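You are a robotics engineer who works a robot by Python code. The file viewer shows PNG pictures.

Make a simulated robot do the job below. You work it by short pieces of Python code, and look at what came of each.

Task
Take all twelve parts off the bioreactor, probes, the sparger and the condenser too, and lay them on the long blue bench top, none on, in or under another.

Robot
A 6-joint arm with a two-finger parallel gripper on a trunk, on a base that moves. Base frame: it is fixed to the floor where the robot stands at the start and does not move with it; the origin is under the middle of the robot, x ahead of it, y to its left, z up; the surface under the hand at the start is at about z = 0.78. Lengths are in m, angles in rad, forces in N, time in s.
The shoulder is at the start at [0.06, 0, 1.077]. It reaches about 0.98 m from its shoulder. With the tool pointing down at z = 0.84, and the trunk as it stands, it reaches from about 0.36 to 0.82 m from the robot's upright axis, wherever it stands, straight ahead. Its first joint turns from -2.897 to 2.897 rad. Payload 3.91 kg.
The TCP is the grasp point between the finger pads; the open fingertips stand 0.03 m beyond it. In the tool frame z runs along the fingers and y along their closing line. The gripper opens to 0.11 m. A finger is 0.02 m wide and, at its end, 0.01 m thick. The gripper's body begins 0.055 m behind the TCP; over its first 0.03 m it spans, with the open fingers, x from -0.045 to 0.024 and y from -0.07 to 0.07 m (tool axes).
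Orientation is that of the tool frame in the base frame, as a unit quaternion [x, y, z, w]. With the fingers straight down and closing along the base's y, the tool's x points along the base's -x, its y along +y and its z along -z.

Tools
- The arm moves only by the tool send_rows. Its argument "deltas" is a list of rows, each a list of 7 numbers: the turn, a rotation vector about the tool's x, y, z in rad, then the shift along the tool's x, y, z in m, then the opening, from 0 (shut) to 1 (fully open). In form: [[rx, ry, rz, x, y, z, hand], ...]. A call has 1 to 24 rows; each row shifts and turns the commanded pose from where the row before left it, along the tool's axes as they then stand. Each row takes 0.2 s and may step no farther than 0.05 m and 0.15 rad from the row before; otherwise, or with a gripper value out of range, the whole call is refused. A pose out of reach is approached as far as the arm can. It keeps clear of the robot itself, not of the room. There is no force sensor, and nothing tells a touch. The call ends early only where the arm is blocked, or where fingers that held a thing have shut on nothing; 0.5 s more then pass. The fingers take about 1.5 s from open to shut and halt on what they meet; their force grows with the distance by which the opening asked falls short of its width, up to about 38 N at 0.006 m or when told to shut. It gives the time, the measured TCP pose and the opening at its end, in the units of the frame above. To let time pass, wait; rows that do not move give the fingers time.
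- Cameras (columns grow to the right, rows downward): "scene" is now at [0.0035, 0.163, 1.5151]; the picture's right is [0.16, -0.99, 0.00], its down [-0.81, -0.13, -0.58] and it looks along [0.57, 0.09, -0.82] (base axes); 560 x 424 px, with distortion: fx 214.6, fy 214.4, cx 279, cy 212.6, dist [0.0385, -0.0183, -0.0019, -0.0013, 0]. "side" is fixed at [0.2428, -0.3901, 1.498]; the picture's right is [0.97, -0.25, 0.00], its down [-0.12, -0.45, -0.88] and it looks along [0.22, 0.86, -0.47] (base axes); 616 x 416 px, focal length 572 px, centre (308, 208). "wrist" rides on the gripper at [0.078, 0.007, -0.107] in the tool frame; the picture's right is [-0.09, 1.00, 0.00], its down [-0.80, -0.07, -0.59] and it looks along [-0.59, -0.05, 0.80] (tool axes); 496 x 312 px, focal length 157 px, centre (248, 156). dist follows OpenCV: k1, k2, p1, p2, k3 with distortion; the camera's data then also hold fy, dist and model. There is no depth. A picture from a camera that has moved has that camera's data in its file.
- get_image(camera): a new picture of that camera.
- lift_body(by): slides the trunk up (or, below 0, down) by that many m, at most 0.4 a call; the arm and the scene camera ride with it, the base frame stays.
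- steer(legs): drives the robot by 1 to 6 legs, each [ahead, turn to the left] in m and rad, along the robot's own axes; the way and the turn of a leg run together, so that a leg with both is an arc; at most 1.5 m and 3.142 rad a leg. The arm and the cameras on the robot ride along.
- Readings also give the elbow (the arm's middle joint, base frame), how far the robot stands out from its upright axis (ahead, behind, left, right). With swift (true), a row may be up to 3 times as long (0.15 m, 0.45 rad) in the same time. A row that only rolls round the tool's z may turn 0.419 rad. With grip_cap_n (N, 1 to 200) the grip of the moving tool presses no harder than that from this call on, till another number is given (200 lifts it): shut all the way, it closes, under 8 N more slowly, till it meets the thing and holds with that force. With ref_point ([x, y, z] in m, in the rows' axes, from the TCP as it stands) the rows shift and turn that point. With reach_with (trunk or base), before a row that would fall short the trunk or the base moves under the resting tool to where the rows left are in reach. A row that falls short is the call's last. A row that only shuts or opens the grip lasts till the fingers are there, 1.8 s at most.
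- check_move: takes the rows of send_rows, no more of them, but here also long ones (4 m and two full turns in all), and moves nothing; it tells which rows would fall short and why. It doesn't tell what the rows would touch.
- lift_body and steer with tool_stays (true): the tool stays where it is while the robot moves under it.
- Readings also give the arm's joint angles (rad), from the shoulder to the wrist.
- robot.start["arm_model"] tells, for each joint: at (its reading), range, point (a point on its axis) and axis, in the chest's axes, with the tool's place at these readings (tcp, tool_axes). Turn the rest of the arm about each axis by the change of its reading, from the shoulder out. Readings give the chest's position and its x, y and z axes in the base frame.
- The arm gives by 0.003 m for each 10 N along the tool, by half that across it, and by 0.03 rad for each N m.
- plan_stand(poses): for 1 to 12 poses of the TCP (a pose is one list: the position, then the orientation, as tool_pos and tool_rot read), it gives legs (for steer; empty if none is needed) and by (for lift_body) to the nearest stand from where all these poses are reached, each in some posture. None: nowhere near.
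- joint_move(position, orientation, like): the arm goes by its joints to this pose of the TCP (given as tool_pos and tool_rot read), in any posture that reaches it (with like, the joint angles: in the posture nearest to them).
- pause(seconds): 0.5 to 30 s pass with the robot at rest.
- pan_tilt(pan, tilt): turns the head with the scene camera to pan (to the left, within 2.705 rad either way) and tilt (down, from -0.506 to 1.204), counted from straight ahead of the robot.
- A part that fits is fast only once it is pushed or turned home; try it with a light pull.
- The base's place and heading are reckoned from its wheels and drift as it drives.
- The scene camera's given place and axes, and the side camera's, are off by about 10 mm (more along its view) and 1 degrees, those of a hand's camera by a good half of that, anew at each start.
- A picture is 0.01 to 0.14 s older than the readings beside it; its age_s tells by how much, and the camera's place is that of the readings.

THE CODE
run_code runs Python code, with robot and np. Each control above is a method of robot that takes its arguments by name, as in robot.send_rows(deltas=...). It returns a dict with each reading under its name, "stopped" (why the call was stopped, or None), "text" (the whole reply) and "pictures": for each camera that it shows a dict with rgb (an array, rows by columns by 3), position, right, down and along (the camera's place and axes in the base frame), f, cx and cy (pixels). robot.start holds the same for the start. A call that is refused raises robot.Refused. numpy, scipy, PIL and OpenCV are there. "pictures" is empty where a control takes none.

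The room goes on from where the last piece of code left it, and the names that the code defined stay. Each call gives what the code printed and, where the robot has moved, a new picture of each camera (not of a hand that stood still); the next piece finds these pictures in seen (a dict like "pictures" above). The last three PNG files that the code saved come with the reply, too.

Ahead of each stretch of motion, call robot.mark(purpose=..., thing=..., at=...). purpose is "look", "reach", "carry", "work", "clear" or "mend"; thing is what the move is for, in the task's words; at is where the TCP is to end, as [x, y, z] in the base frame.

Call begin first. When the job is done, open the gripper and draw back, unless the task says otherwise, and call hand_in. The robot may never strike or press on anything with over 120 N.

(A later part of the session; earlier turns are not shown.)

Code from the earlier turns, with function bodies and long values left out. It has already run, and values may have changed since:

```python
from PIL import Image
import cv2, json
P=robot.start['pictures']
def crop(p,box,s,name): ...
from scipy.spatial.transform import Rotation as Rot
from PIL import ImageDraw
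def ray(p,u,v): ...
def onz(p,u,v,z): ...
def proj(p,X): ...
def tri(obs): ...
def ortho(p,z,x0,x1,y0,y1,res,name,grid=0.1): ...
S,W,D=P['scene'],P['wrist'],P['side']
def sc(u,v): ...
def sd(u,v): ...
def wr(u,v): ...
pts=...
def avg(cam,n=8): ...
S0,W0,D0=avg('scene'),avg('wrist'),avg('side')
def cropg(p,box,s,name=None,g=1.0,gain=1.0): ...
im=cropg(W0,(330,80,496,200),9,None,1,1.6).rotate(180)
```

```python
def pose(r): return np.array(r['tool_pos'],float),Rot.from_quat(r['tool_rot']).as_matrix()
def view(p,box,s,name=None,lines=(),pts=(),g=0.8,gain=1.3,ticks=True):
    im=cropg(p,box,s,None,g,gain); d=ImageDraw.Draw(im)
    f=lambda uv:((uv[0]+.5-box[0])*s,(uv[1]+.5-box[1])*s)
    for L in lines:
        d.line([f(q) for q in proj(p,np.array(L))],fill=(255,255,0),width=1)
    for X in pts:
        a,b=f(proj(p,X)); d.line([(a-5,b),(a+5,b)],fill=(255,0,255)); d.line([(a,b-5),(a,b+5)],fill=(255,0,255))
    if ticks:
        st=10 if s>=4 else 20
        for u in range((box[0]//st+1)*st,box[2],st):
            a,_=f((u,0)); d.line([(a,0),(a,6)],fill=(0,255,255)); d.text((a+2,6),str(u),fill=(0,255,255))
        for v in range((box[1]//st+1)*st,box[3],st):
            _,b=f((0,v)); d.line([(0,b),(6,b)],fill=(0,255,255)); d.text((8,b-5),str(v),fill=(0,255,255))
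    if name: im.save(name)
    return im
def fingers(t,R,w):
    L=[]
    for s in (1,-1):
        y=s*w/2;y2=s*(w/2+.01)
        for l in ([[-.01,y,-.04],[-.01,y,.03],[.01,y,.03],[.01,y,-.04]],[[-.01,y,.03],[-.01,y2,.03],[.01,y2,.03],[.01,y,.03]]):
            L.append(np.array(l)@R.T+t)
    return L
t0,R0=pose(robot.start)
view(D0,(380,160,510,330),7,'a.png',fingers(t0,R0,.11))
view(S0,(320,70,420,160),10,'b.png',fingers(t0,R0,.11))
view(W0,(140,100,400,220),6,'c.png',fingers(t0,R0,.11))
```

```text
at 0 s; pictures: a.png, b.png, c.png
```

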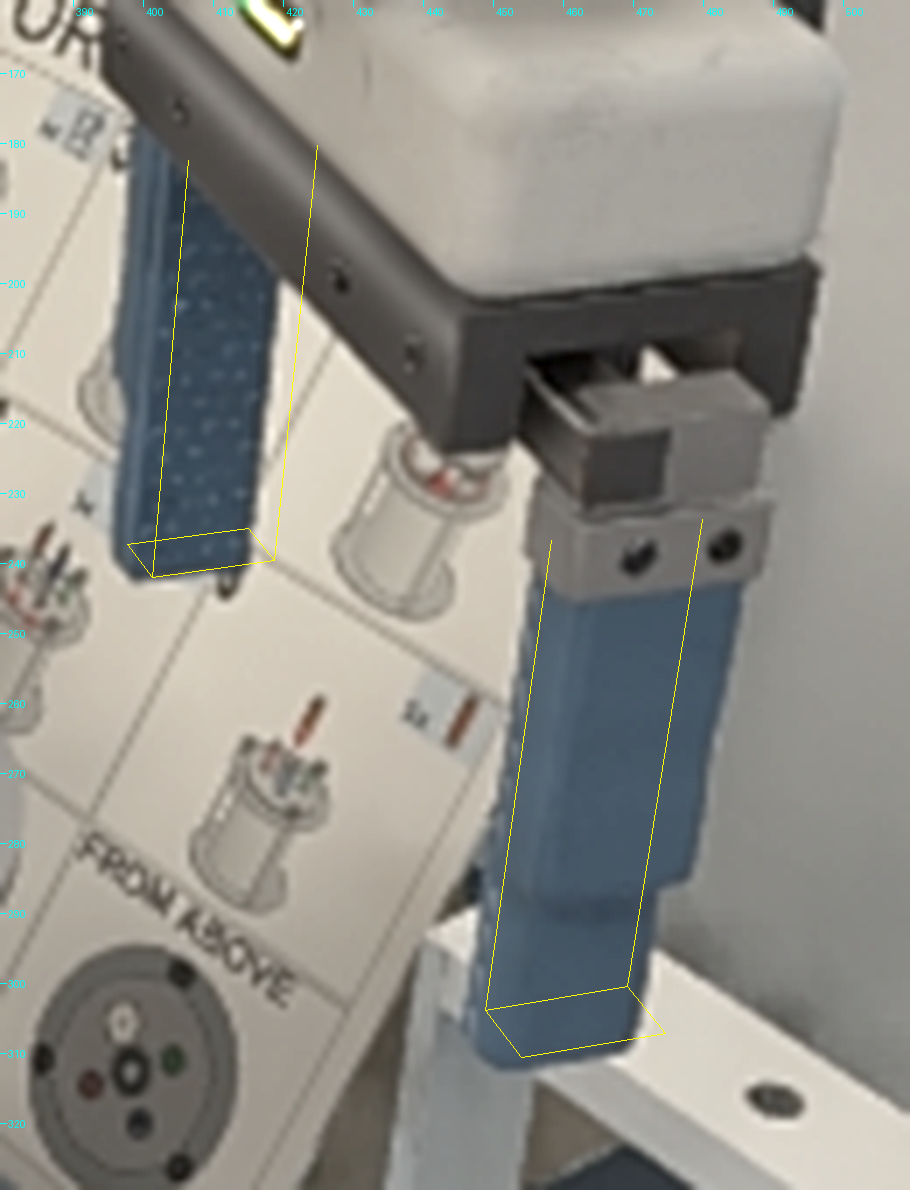

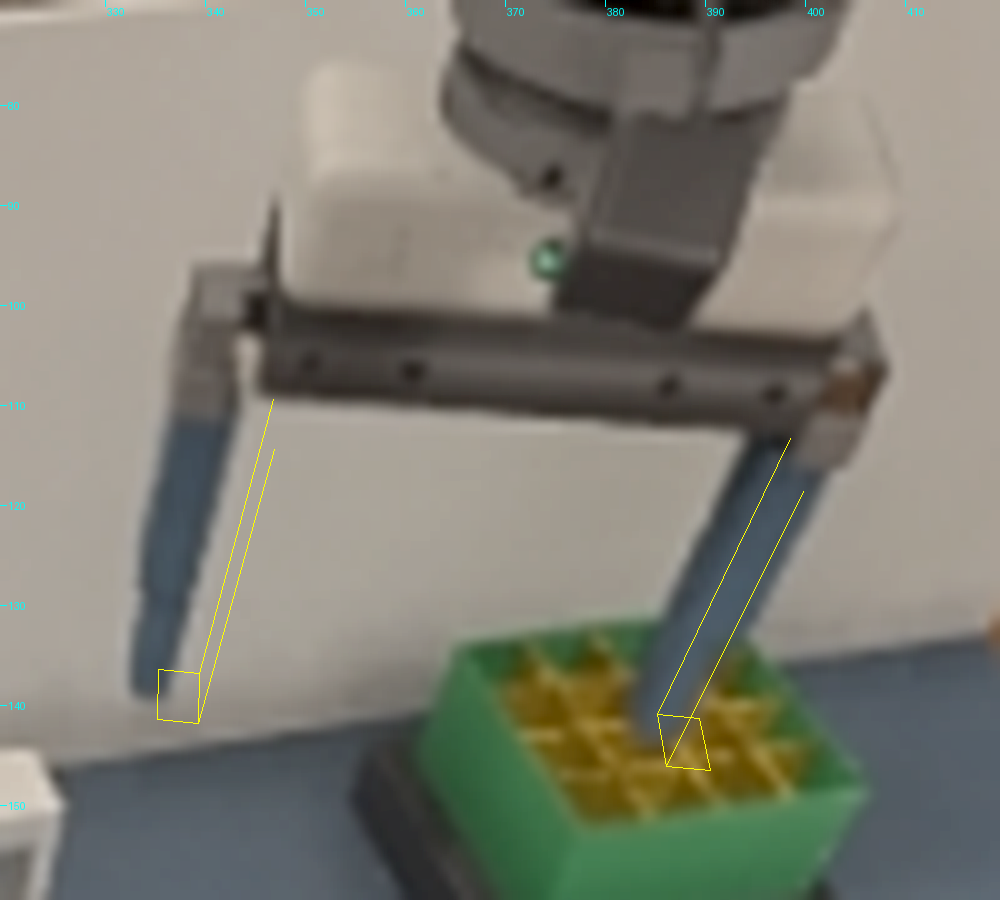

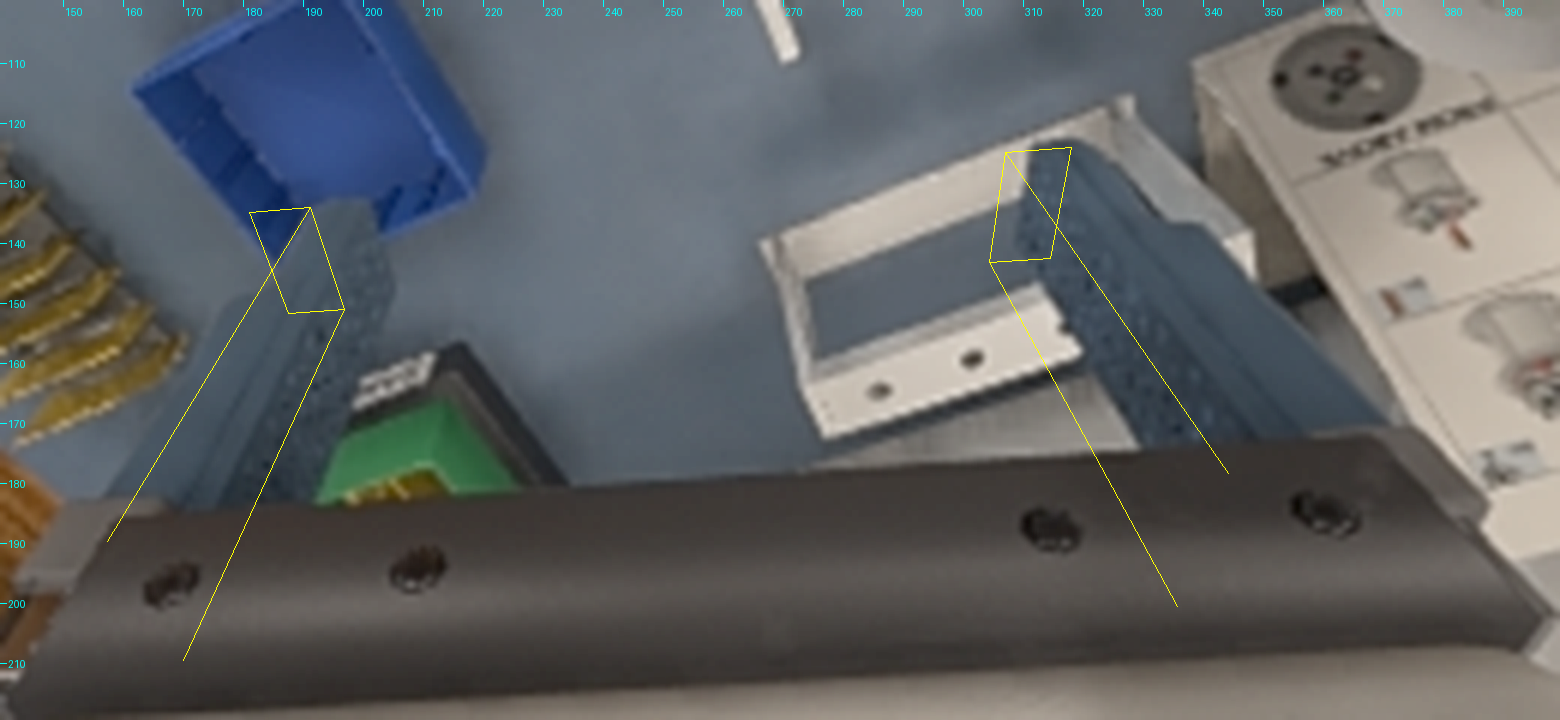

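```python
from scipy.spatial.transform import Slerp
from scipy.optimize import least_squares
from scipy.ndimage import gaussian_filter1d
rad=np.radians; deg=np.degrees
Z=np.array([0,0,1.])
def hv(a): return np.array([np.cos(rad(a)),np.sin(rad(a)),0.])
def ori(az,tilt=0):
    # fingers lean by tilt toward azimuth az (camera on the side az+180); az=0,tilt=0 is the start pose
    h=hv(az); z=np.sin(rad(tilt))*h-np.cos(rad(tilt))*Z; y=hv(az+90); return np.stack([np.cross(y,z),y,z],1)
AM=robot.start['arm_model']
def fk(q,chest=None,full=False):
    chest=np.array(LAST['chest position']) if chest is None else chest
    R=np.eye(3);t=np.zeros(3);pts=[]
    for i in range(7):
        pts.append(R@np.array(AM['point'][i])+t+chest)
        if i==2: continue
        a=np.array(AM['axis'][i]);a/=np.linalg.norm(a);p=np.array(AM['point'][i])
        Ri=Rot.from_rotvec(a*(q[i]-AM['at'][i])).as_matrix()
        t=t+R@(p-Ri@p);R=R@Ri
    out=(R@np.array(AM['tcp'])+t+chest,R@ori(0))
    return out+(pts,) if full else out
RG=np.array(AM['range']); JI=[0,1,3,4,5,6]
def ik(t,R,q0,chest=None):
    def f(x):
        q=np.zeros(7);q[JI]=x;a,B=fk(q,chest)
        return np.r_[a-t,0.3*Rot.from_matrix(B@R.T).as_rotvec(),1e-4*(x-np.array(q0)[JI])]
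    s=least_squares(f,np.clip(np.array(q0)[JI],RG[JI,0]+1e-4,RG[JI,1]-1e-4),bounds=(RG[JI,0],RG[JI,1]))
    q=np.zeros(7);q[JI]=s.x;return q,float(np.linalg.norm(s.fun[:6]))
LAST=robot.start
CMD=[t0.copy(),R0.copy(),0.11]
def path(way,v=0.04,w=0.12,blend=1.0,start=None,wroll=None):
    # way: list of (pos,R,width); returns poses per row, eased and with rounded corners
    pts=[tuple(start or CMD)]+[(np.array(a,float),b,c) for a,b,c in way]
    T=[0]
    for a,b in zip(pts[:-1],pts[1:]):
        ang=Rot.from_matrix(a[1].T@b[1]).magnitude()
        T.append(T[-1]+max(np.linalg.norm(b[0]-a[0])/v,ang/w,abs(b[2]-a[2])/0.014,1e-3))
    T=np.array(T); k=40; hw=blend
    n=int(np.ceil(T[-1]+2*hw-1e-6)); T=T*(n-2*hw)/T[-1]+hw
    ts=np.arange(-2*k,(n+2)*k+1)/k; tc=np.clip(ts,T[0],T[-1])
    Pp=np.stack([np.interp(tc,T,[p[0][i] for p in pts]) for i in range(3)],1)
    Wd=np.interp(tc,T,[p[2] for p in pts])
    Q=Slerp(T,Rot.from_matrix([p[1] for p in pts]))(tc).as_quat()
    for i in range(1,len(Q)):
        if Q[i]@Q[i-1]<0: Q[i]*=-1
    m=int(round(hw*k)); out=[]
    for j in range(1,n+1):
        c=(j+2)*k; s=slice(c-m,c+m+1)
        out.append((Pp[s].mean(0),Rot.from_quat(Q[s].mean(0)).as_matrix(),Wd[s].mean()))
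    return out
def torows(ps,start=None):
    t,R,_=start or CMD; rows=[]
    for a,B,wd in ps:
        rows.append([float(x) for x in np.r_[Rot.from_matrix(R.T@B).as_rotvec(),R.T@(a-t),np.clip(wd/0.11,0,1)]]); t,R=a,B
    return rows
def report(r):
    t,R=pose(r)
    print('t',r['time'],'pos',t,'err mm',np.round((t-CMD[0])*1e3,1),'rot err',np.round(Rot.from_matrix(CMD[1].T@R).as_rotvec(),3),'grip',r['grip_width'],'q',r['joint angles'],'chest z',r['chest position'][2],'STOP '+str(r['stopped']) if r['stopped'] else '')
def run(ps,**kw):
    global LAST
    while ps:
        part,ps=ps[:24],ps[24:]
        r=robot.send_rows(deltas=torows(part),**kw); LAST=r; CMD[:]=list(part[-1]); report(r)
        if r['stopped'] or 'short' in r['text']:
            print(r['text']); raise RuntimeError('stopped')
    return LAST
def go(way,v=0.04,w=0.12,blend=1.0,**kw): return run(path(way,v,w,blend),**kw)
def grip(wd,**kw): return run([(CMD[0],CMD[1],wd)],**kw)
def sim(ps,q=None,every=3,chest=None):
    q=np.array(LAST['joint angles']) if q is None else q
    for i,(a,B,wd) in enumerate(ps):
        q2,e=ik(a,B,q,chest); dq=np.abs(q2-q).max(); q=q2
        if i%every==0 or i==len(ps)-1 or e>2e-3 or dq>0.35: print(i,np.round(a,3),np.round(q,2),'dq %.2f'%dq,'ERR %.3f'%e if e>1e-3 else '')
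    return q
ps=path([([0.467,0.366,1.165],ori(65),0.065)])
print(len(ps)); sim(ps)
print(robot.check_move(deltas=torows(ps))['text'])
```

```text
12
0 [0.477 0.042 1.211] [-0.1   0.04  0.    1.8  -0.    1.31  0.07] dq 0.02 
3 [0.474 0.133 1.198] [-0.31  0.08  0.    1.78 -0.    1.28 -0.03] dq 0.07 
6 [0.471 0.233 1.184] [-0.52  0.18  0.    1.7  -0.    1.27 -0.16] dq 0.06 
9 [0.468 0.333 1.17 ] [-0.69  0.32  0.    1.54  0.    1.28 -0.34] dq 0.06 
11 [0.467 0.366 1.165] [-0.73  0.38  0.    1.47  0.    1.29 -0.4 ] dq 0.02 
every row is in reach
at 0 s; pictures: scene, wrist, side
```

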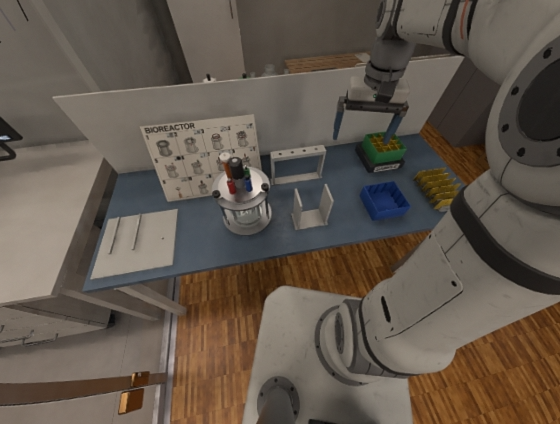

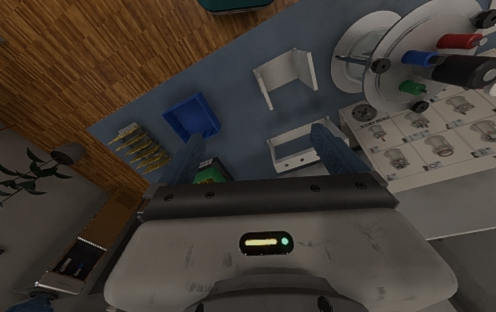

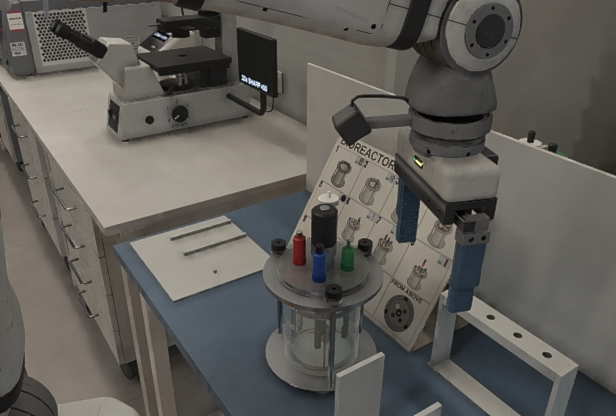

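```python
SN={0:dict(scene=S0,wrist=W0,side=D0,t=t0,R=R0,w=0.11,chest=np.array(robot.start['chest position']))}
def snap(n=4):
    k=max(SN)+1; t,R=pose(LAST)
    SN[k]=dict(scene=avg('scene',n),wrist=avg('wrist',n),side=avg('side',n),t=t,R=R,w=LAST['grip_width'],chest=np.array(LAST['chest position']),cmd=[np.copy(c) for c in CMD]); print('snap',k); return k
robot.mark(purpose='reach',thing='motor',at=[0.467,0.366,1.075])
r=go([([0.467,0.366,1.15],ori(65),0.065)])
print(r['text'])
k=snap(); s=SN[k]
F=fingers(s['t'],s['R'],s['w'])
view(s['wrist'],(80,0,420,200),5,'a.png',F)
view(s['side'],(240,100,420,320),6,'b.png',F)
view(s['scene'],(160,80,340,250),7,'c.png',F)
```

```text
t 2.9 pos [0.4659 0.3648 1.1487] err mm [-1.1 -1.2 -1.3] rot err [-0.006  0.001 -0.002] grip 0.0663 q [-0.731, 0.38, 0.0, 1.508, 0.003, 1.26, -0.405] chest z 1.0769 
time: 2.9
tool_pos: [0.4659, 0.3648, 1.1487]
tool_rot: [-0.538, 0.843, 0.002, -0.002]
grip_width: 0.0663
joint angles: [-0.731, 0.38, 0.0, 1.508, 0.003, 1.26, -0.405]
elbow: [0.1986, 0.1231, 1.4344]
joints allow a turn about the tool's z of: [3.316, -2.618]
trunk travel left (down, up): [-0.502, 0.108]
robot x, y, heading: [0.006, 0.003, -0.003]
stands out: [0.527, 0.26, 0.42, 0.263]
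chest position: [-0.0003, -0.0009, 1.0769]
chest axes: [[1.0, 0.0, 0.0], [0.0, 1.0, -0.0001], [0.0, 0.0001, 1.0]]
head pan, tilt: [0.161, 0.958]
snap 1
at 3 s; pictures: scene, wrist, side, a.png, b.png, c.png
```

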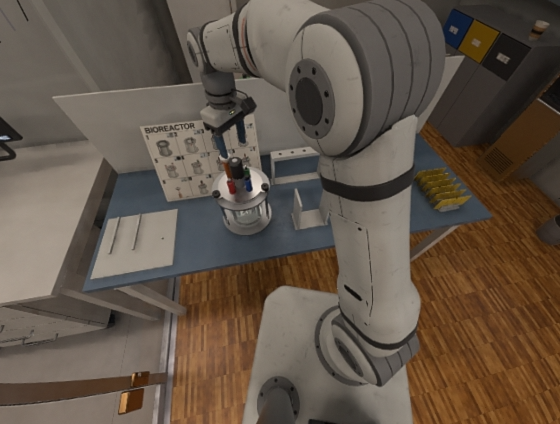

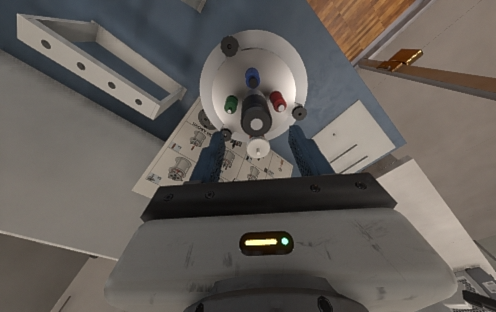

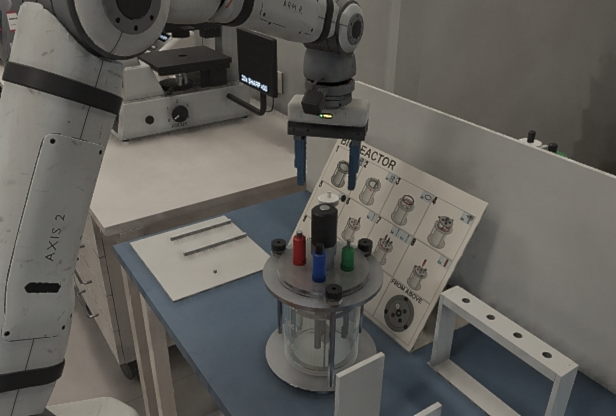

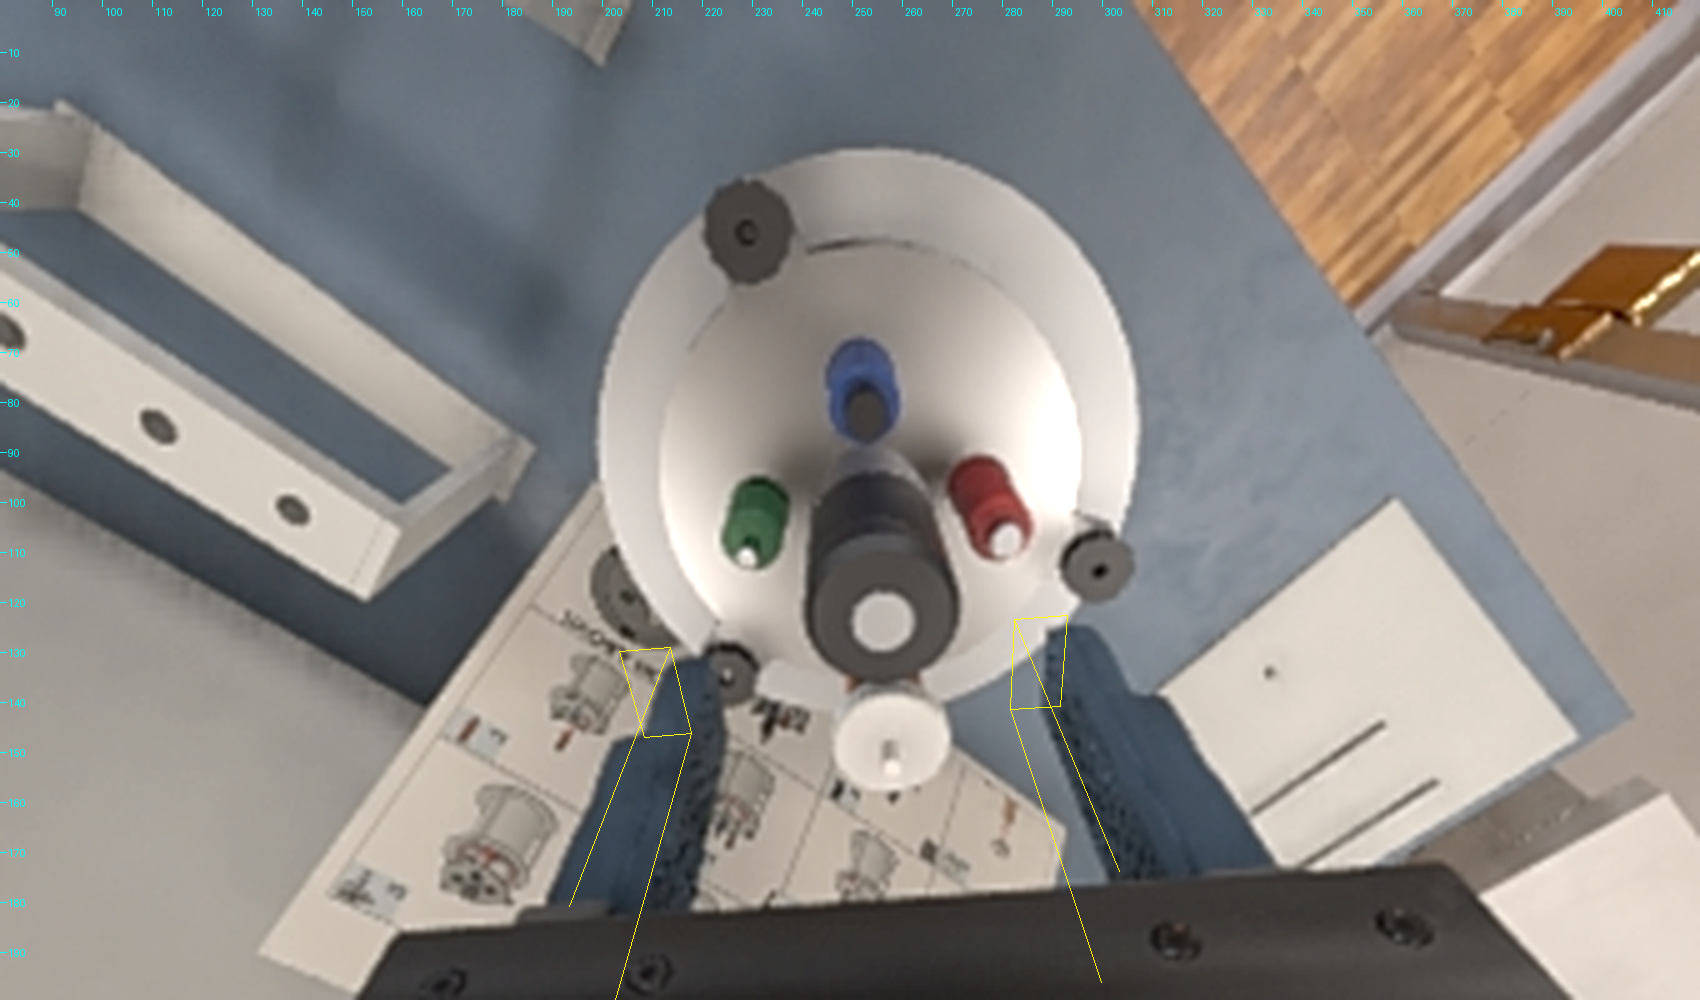

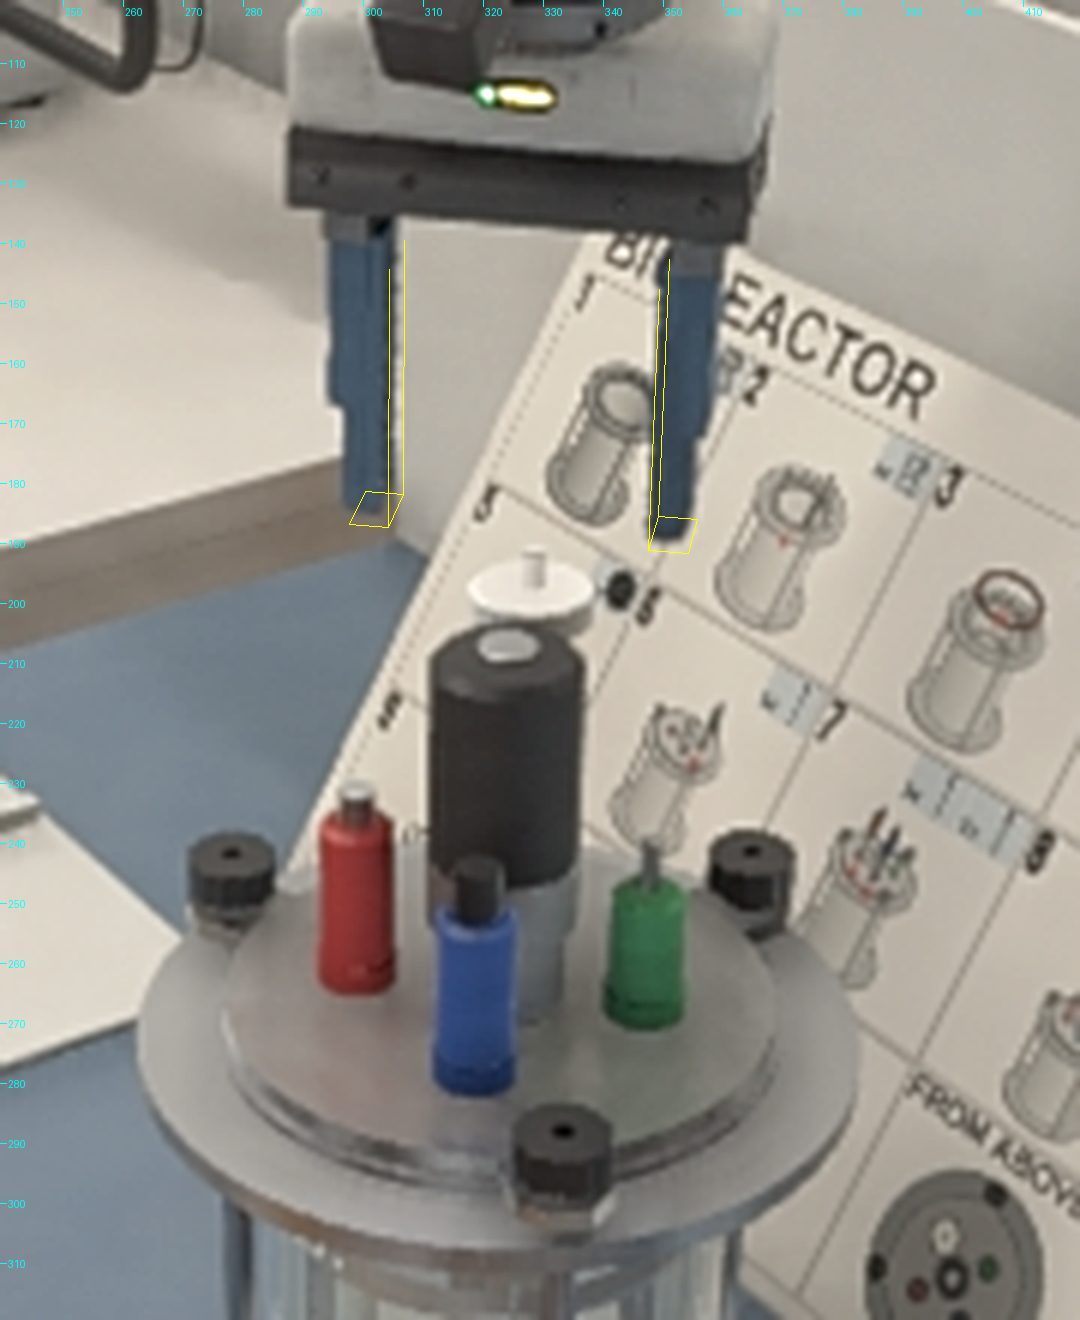

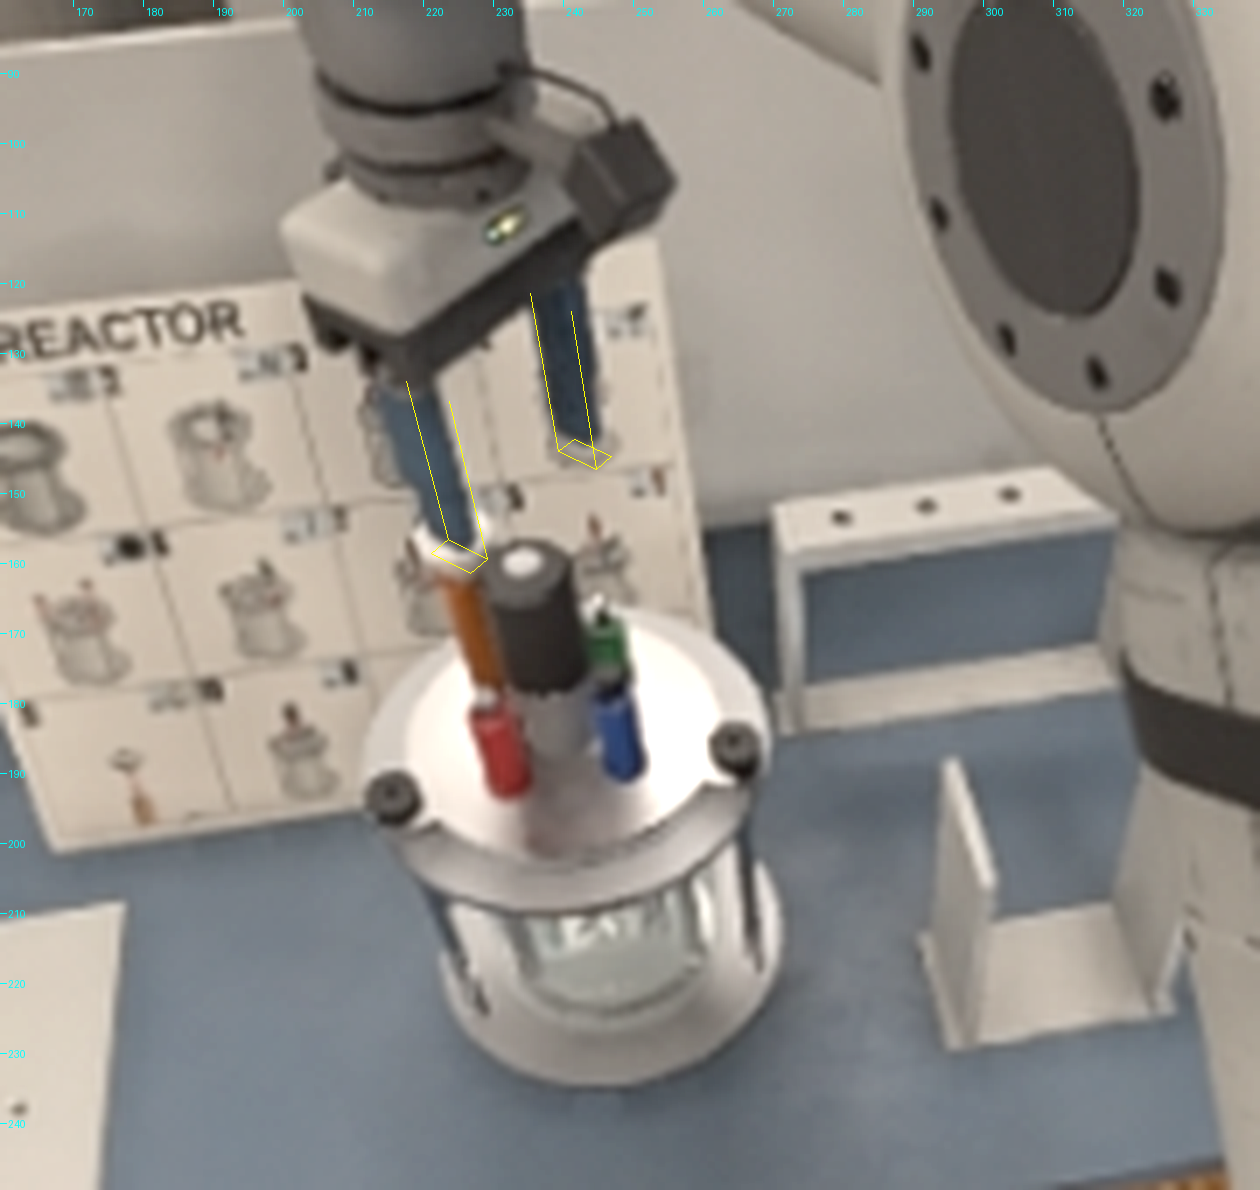

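```python
s=SN[1]
view(s['side'],(400,180,616,416),5,'a.png')
view(s['side'],(100,190,400,416),5,'b.png')
view(s['wrist'],(0,0,250,210),6,'c.png')
```

```text
at 3 s; pictures: a.png, b.png, c.png
```

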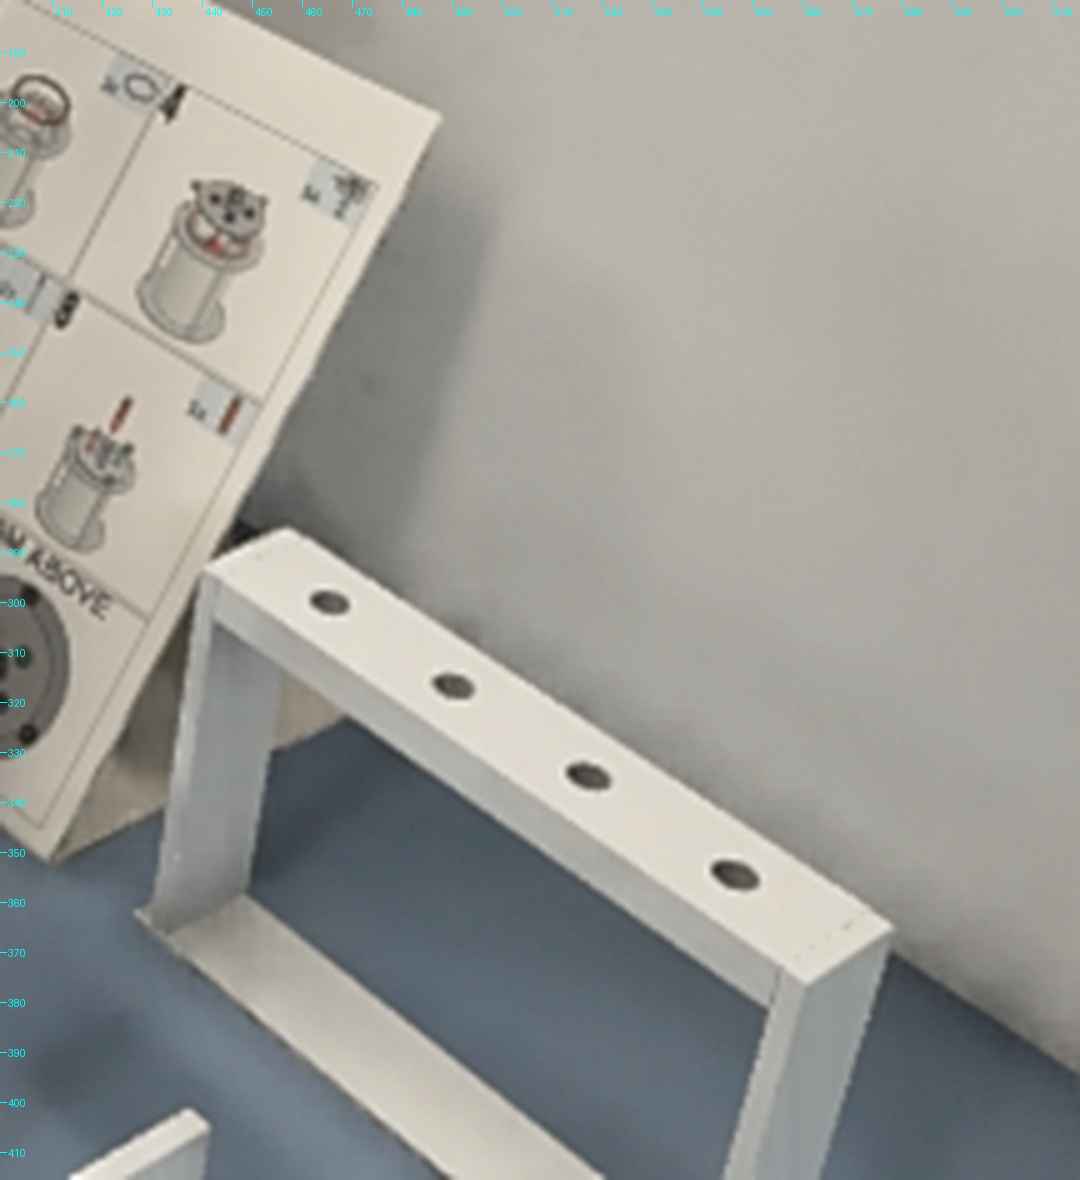

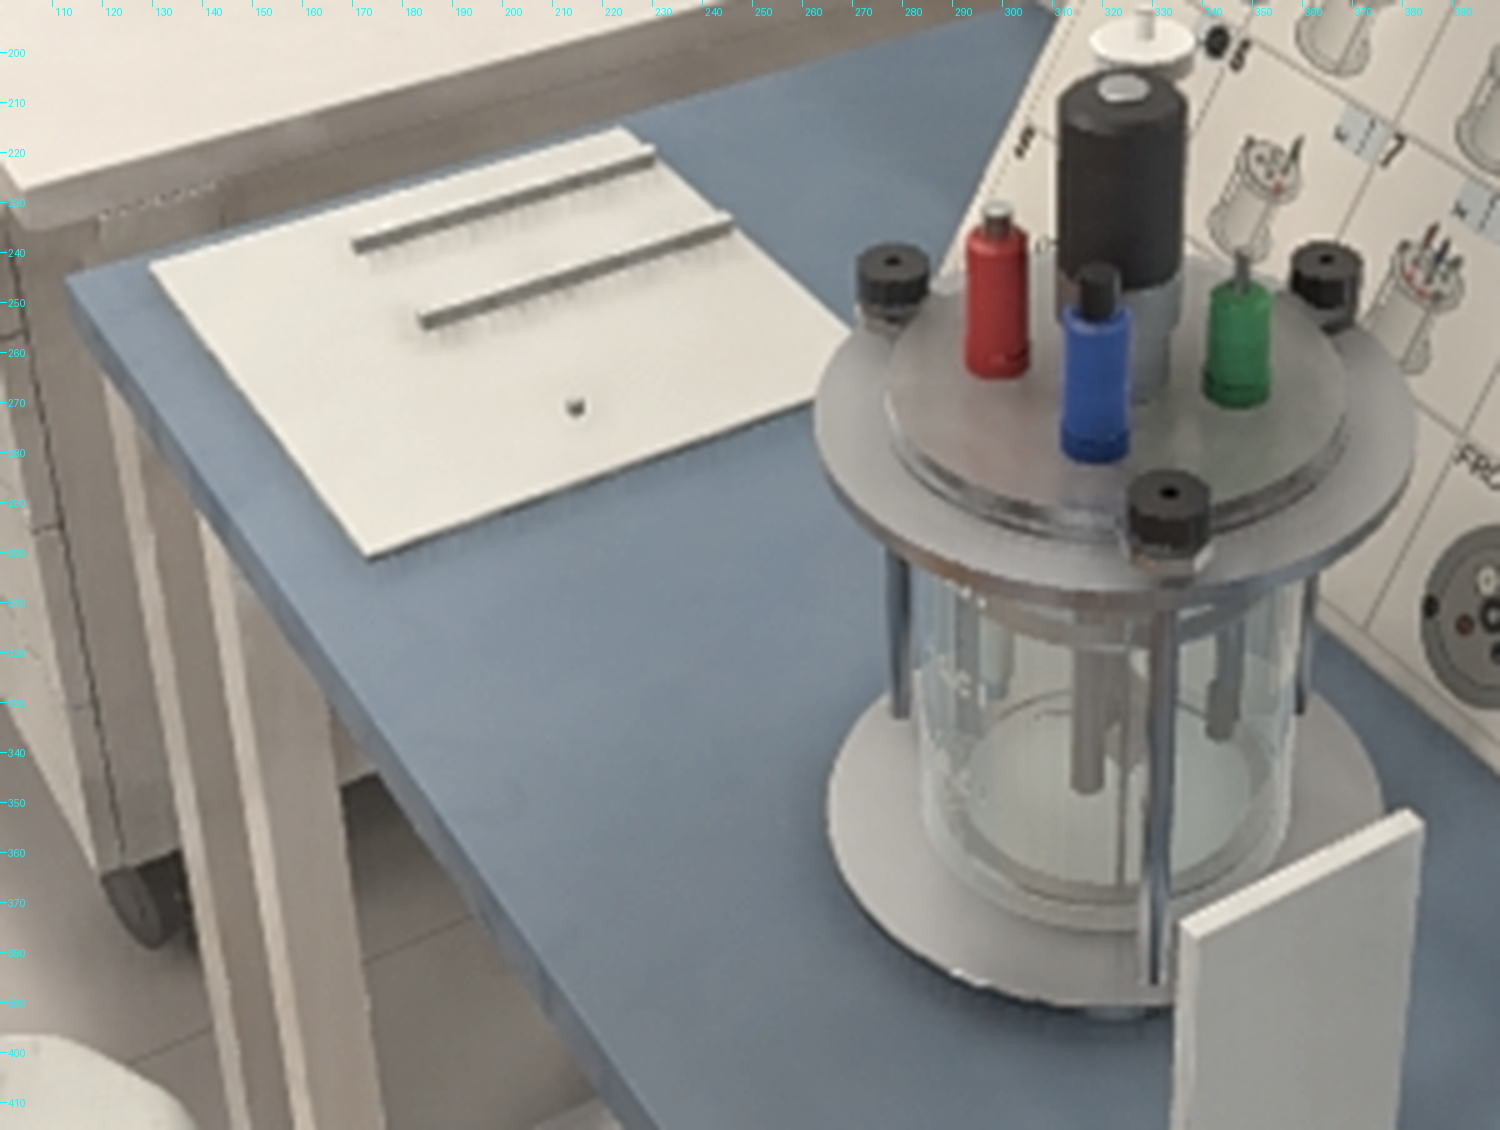

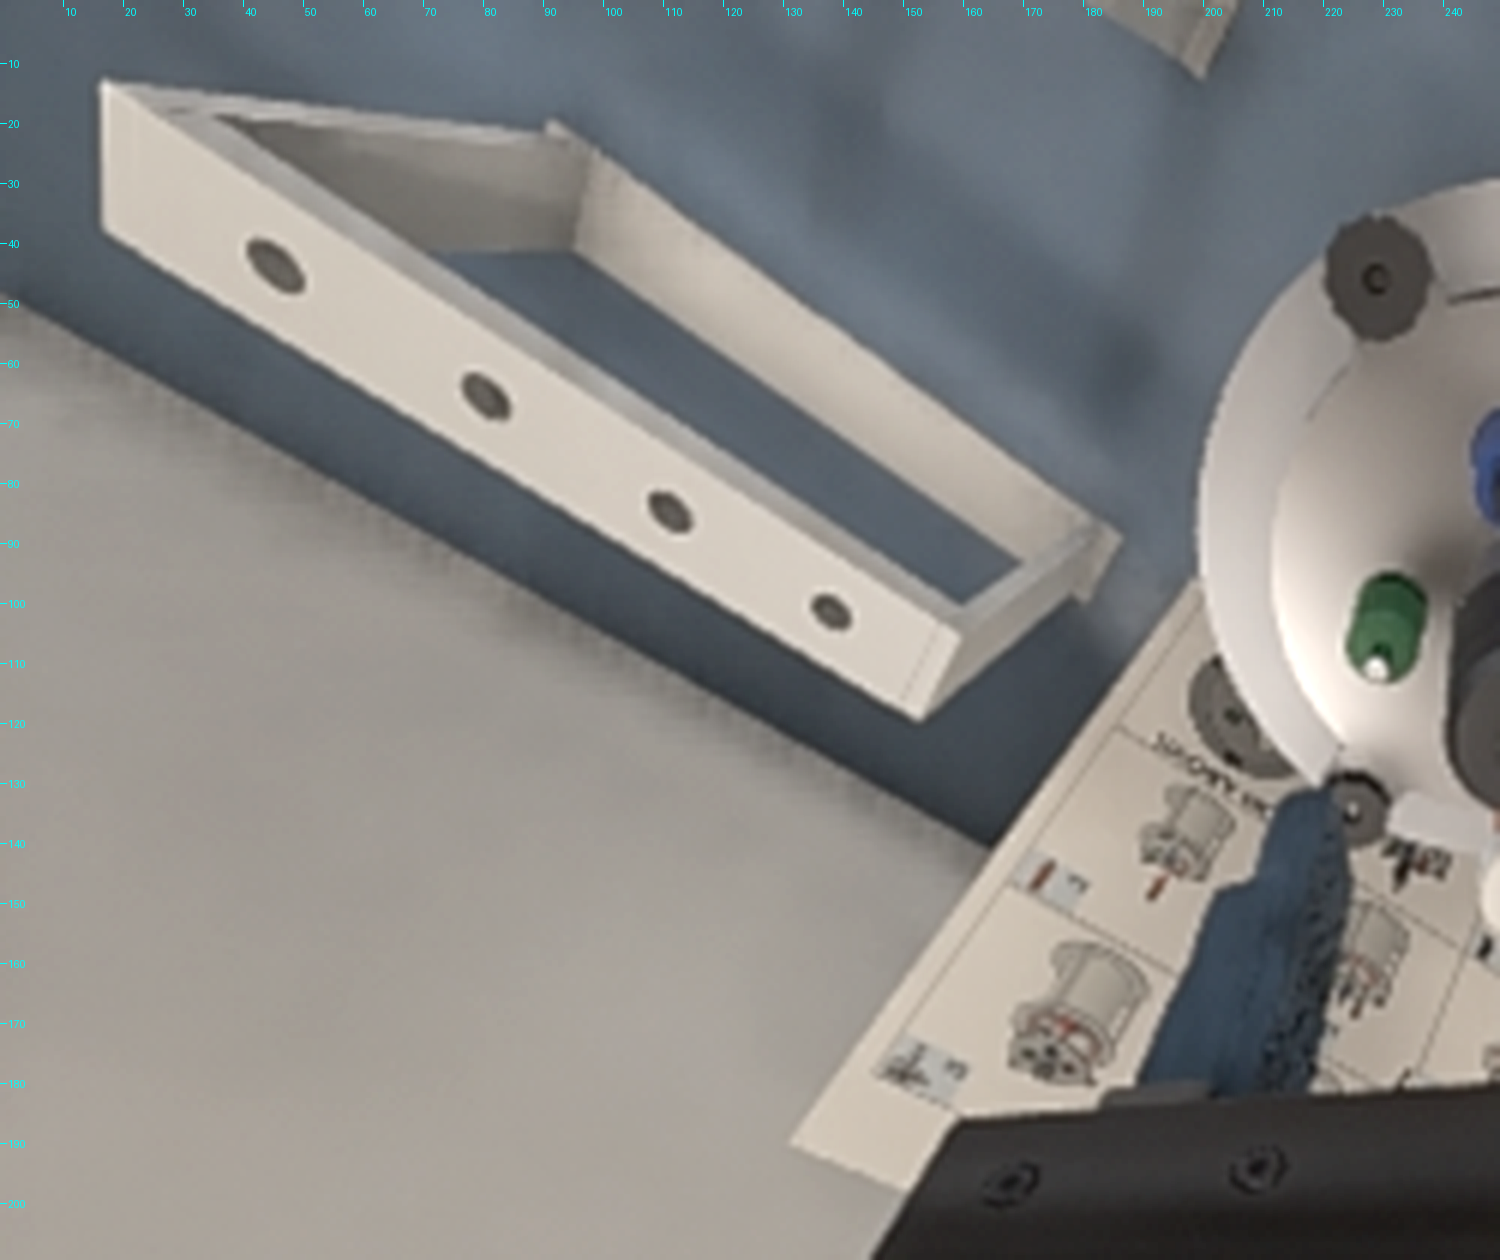

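```python
view(W0,(240,0,496,200),6,'a.png')
view(S0,(75,105,345,300),6,'b.png')
view(D0,(380,130,616,416),5,'c.png')
```

```text
at 3 s; pictures: a.png, b.png, c.png
```

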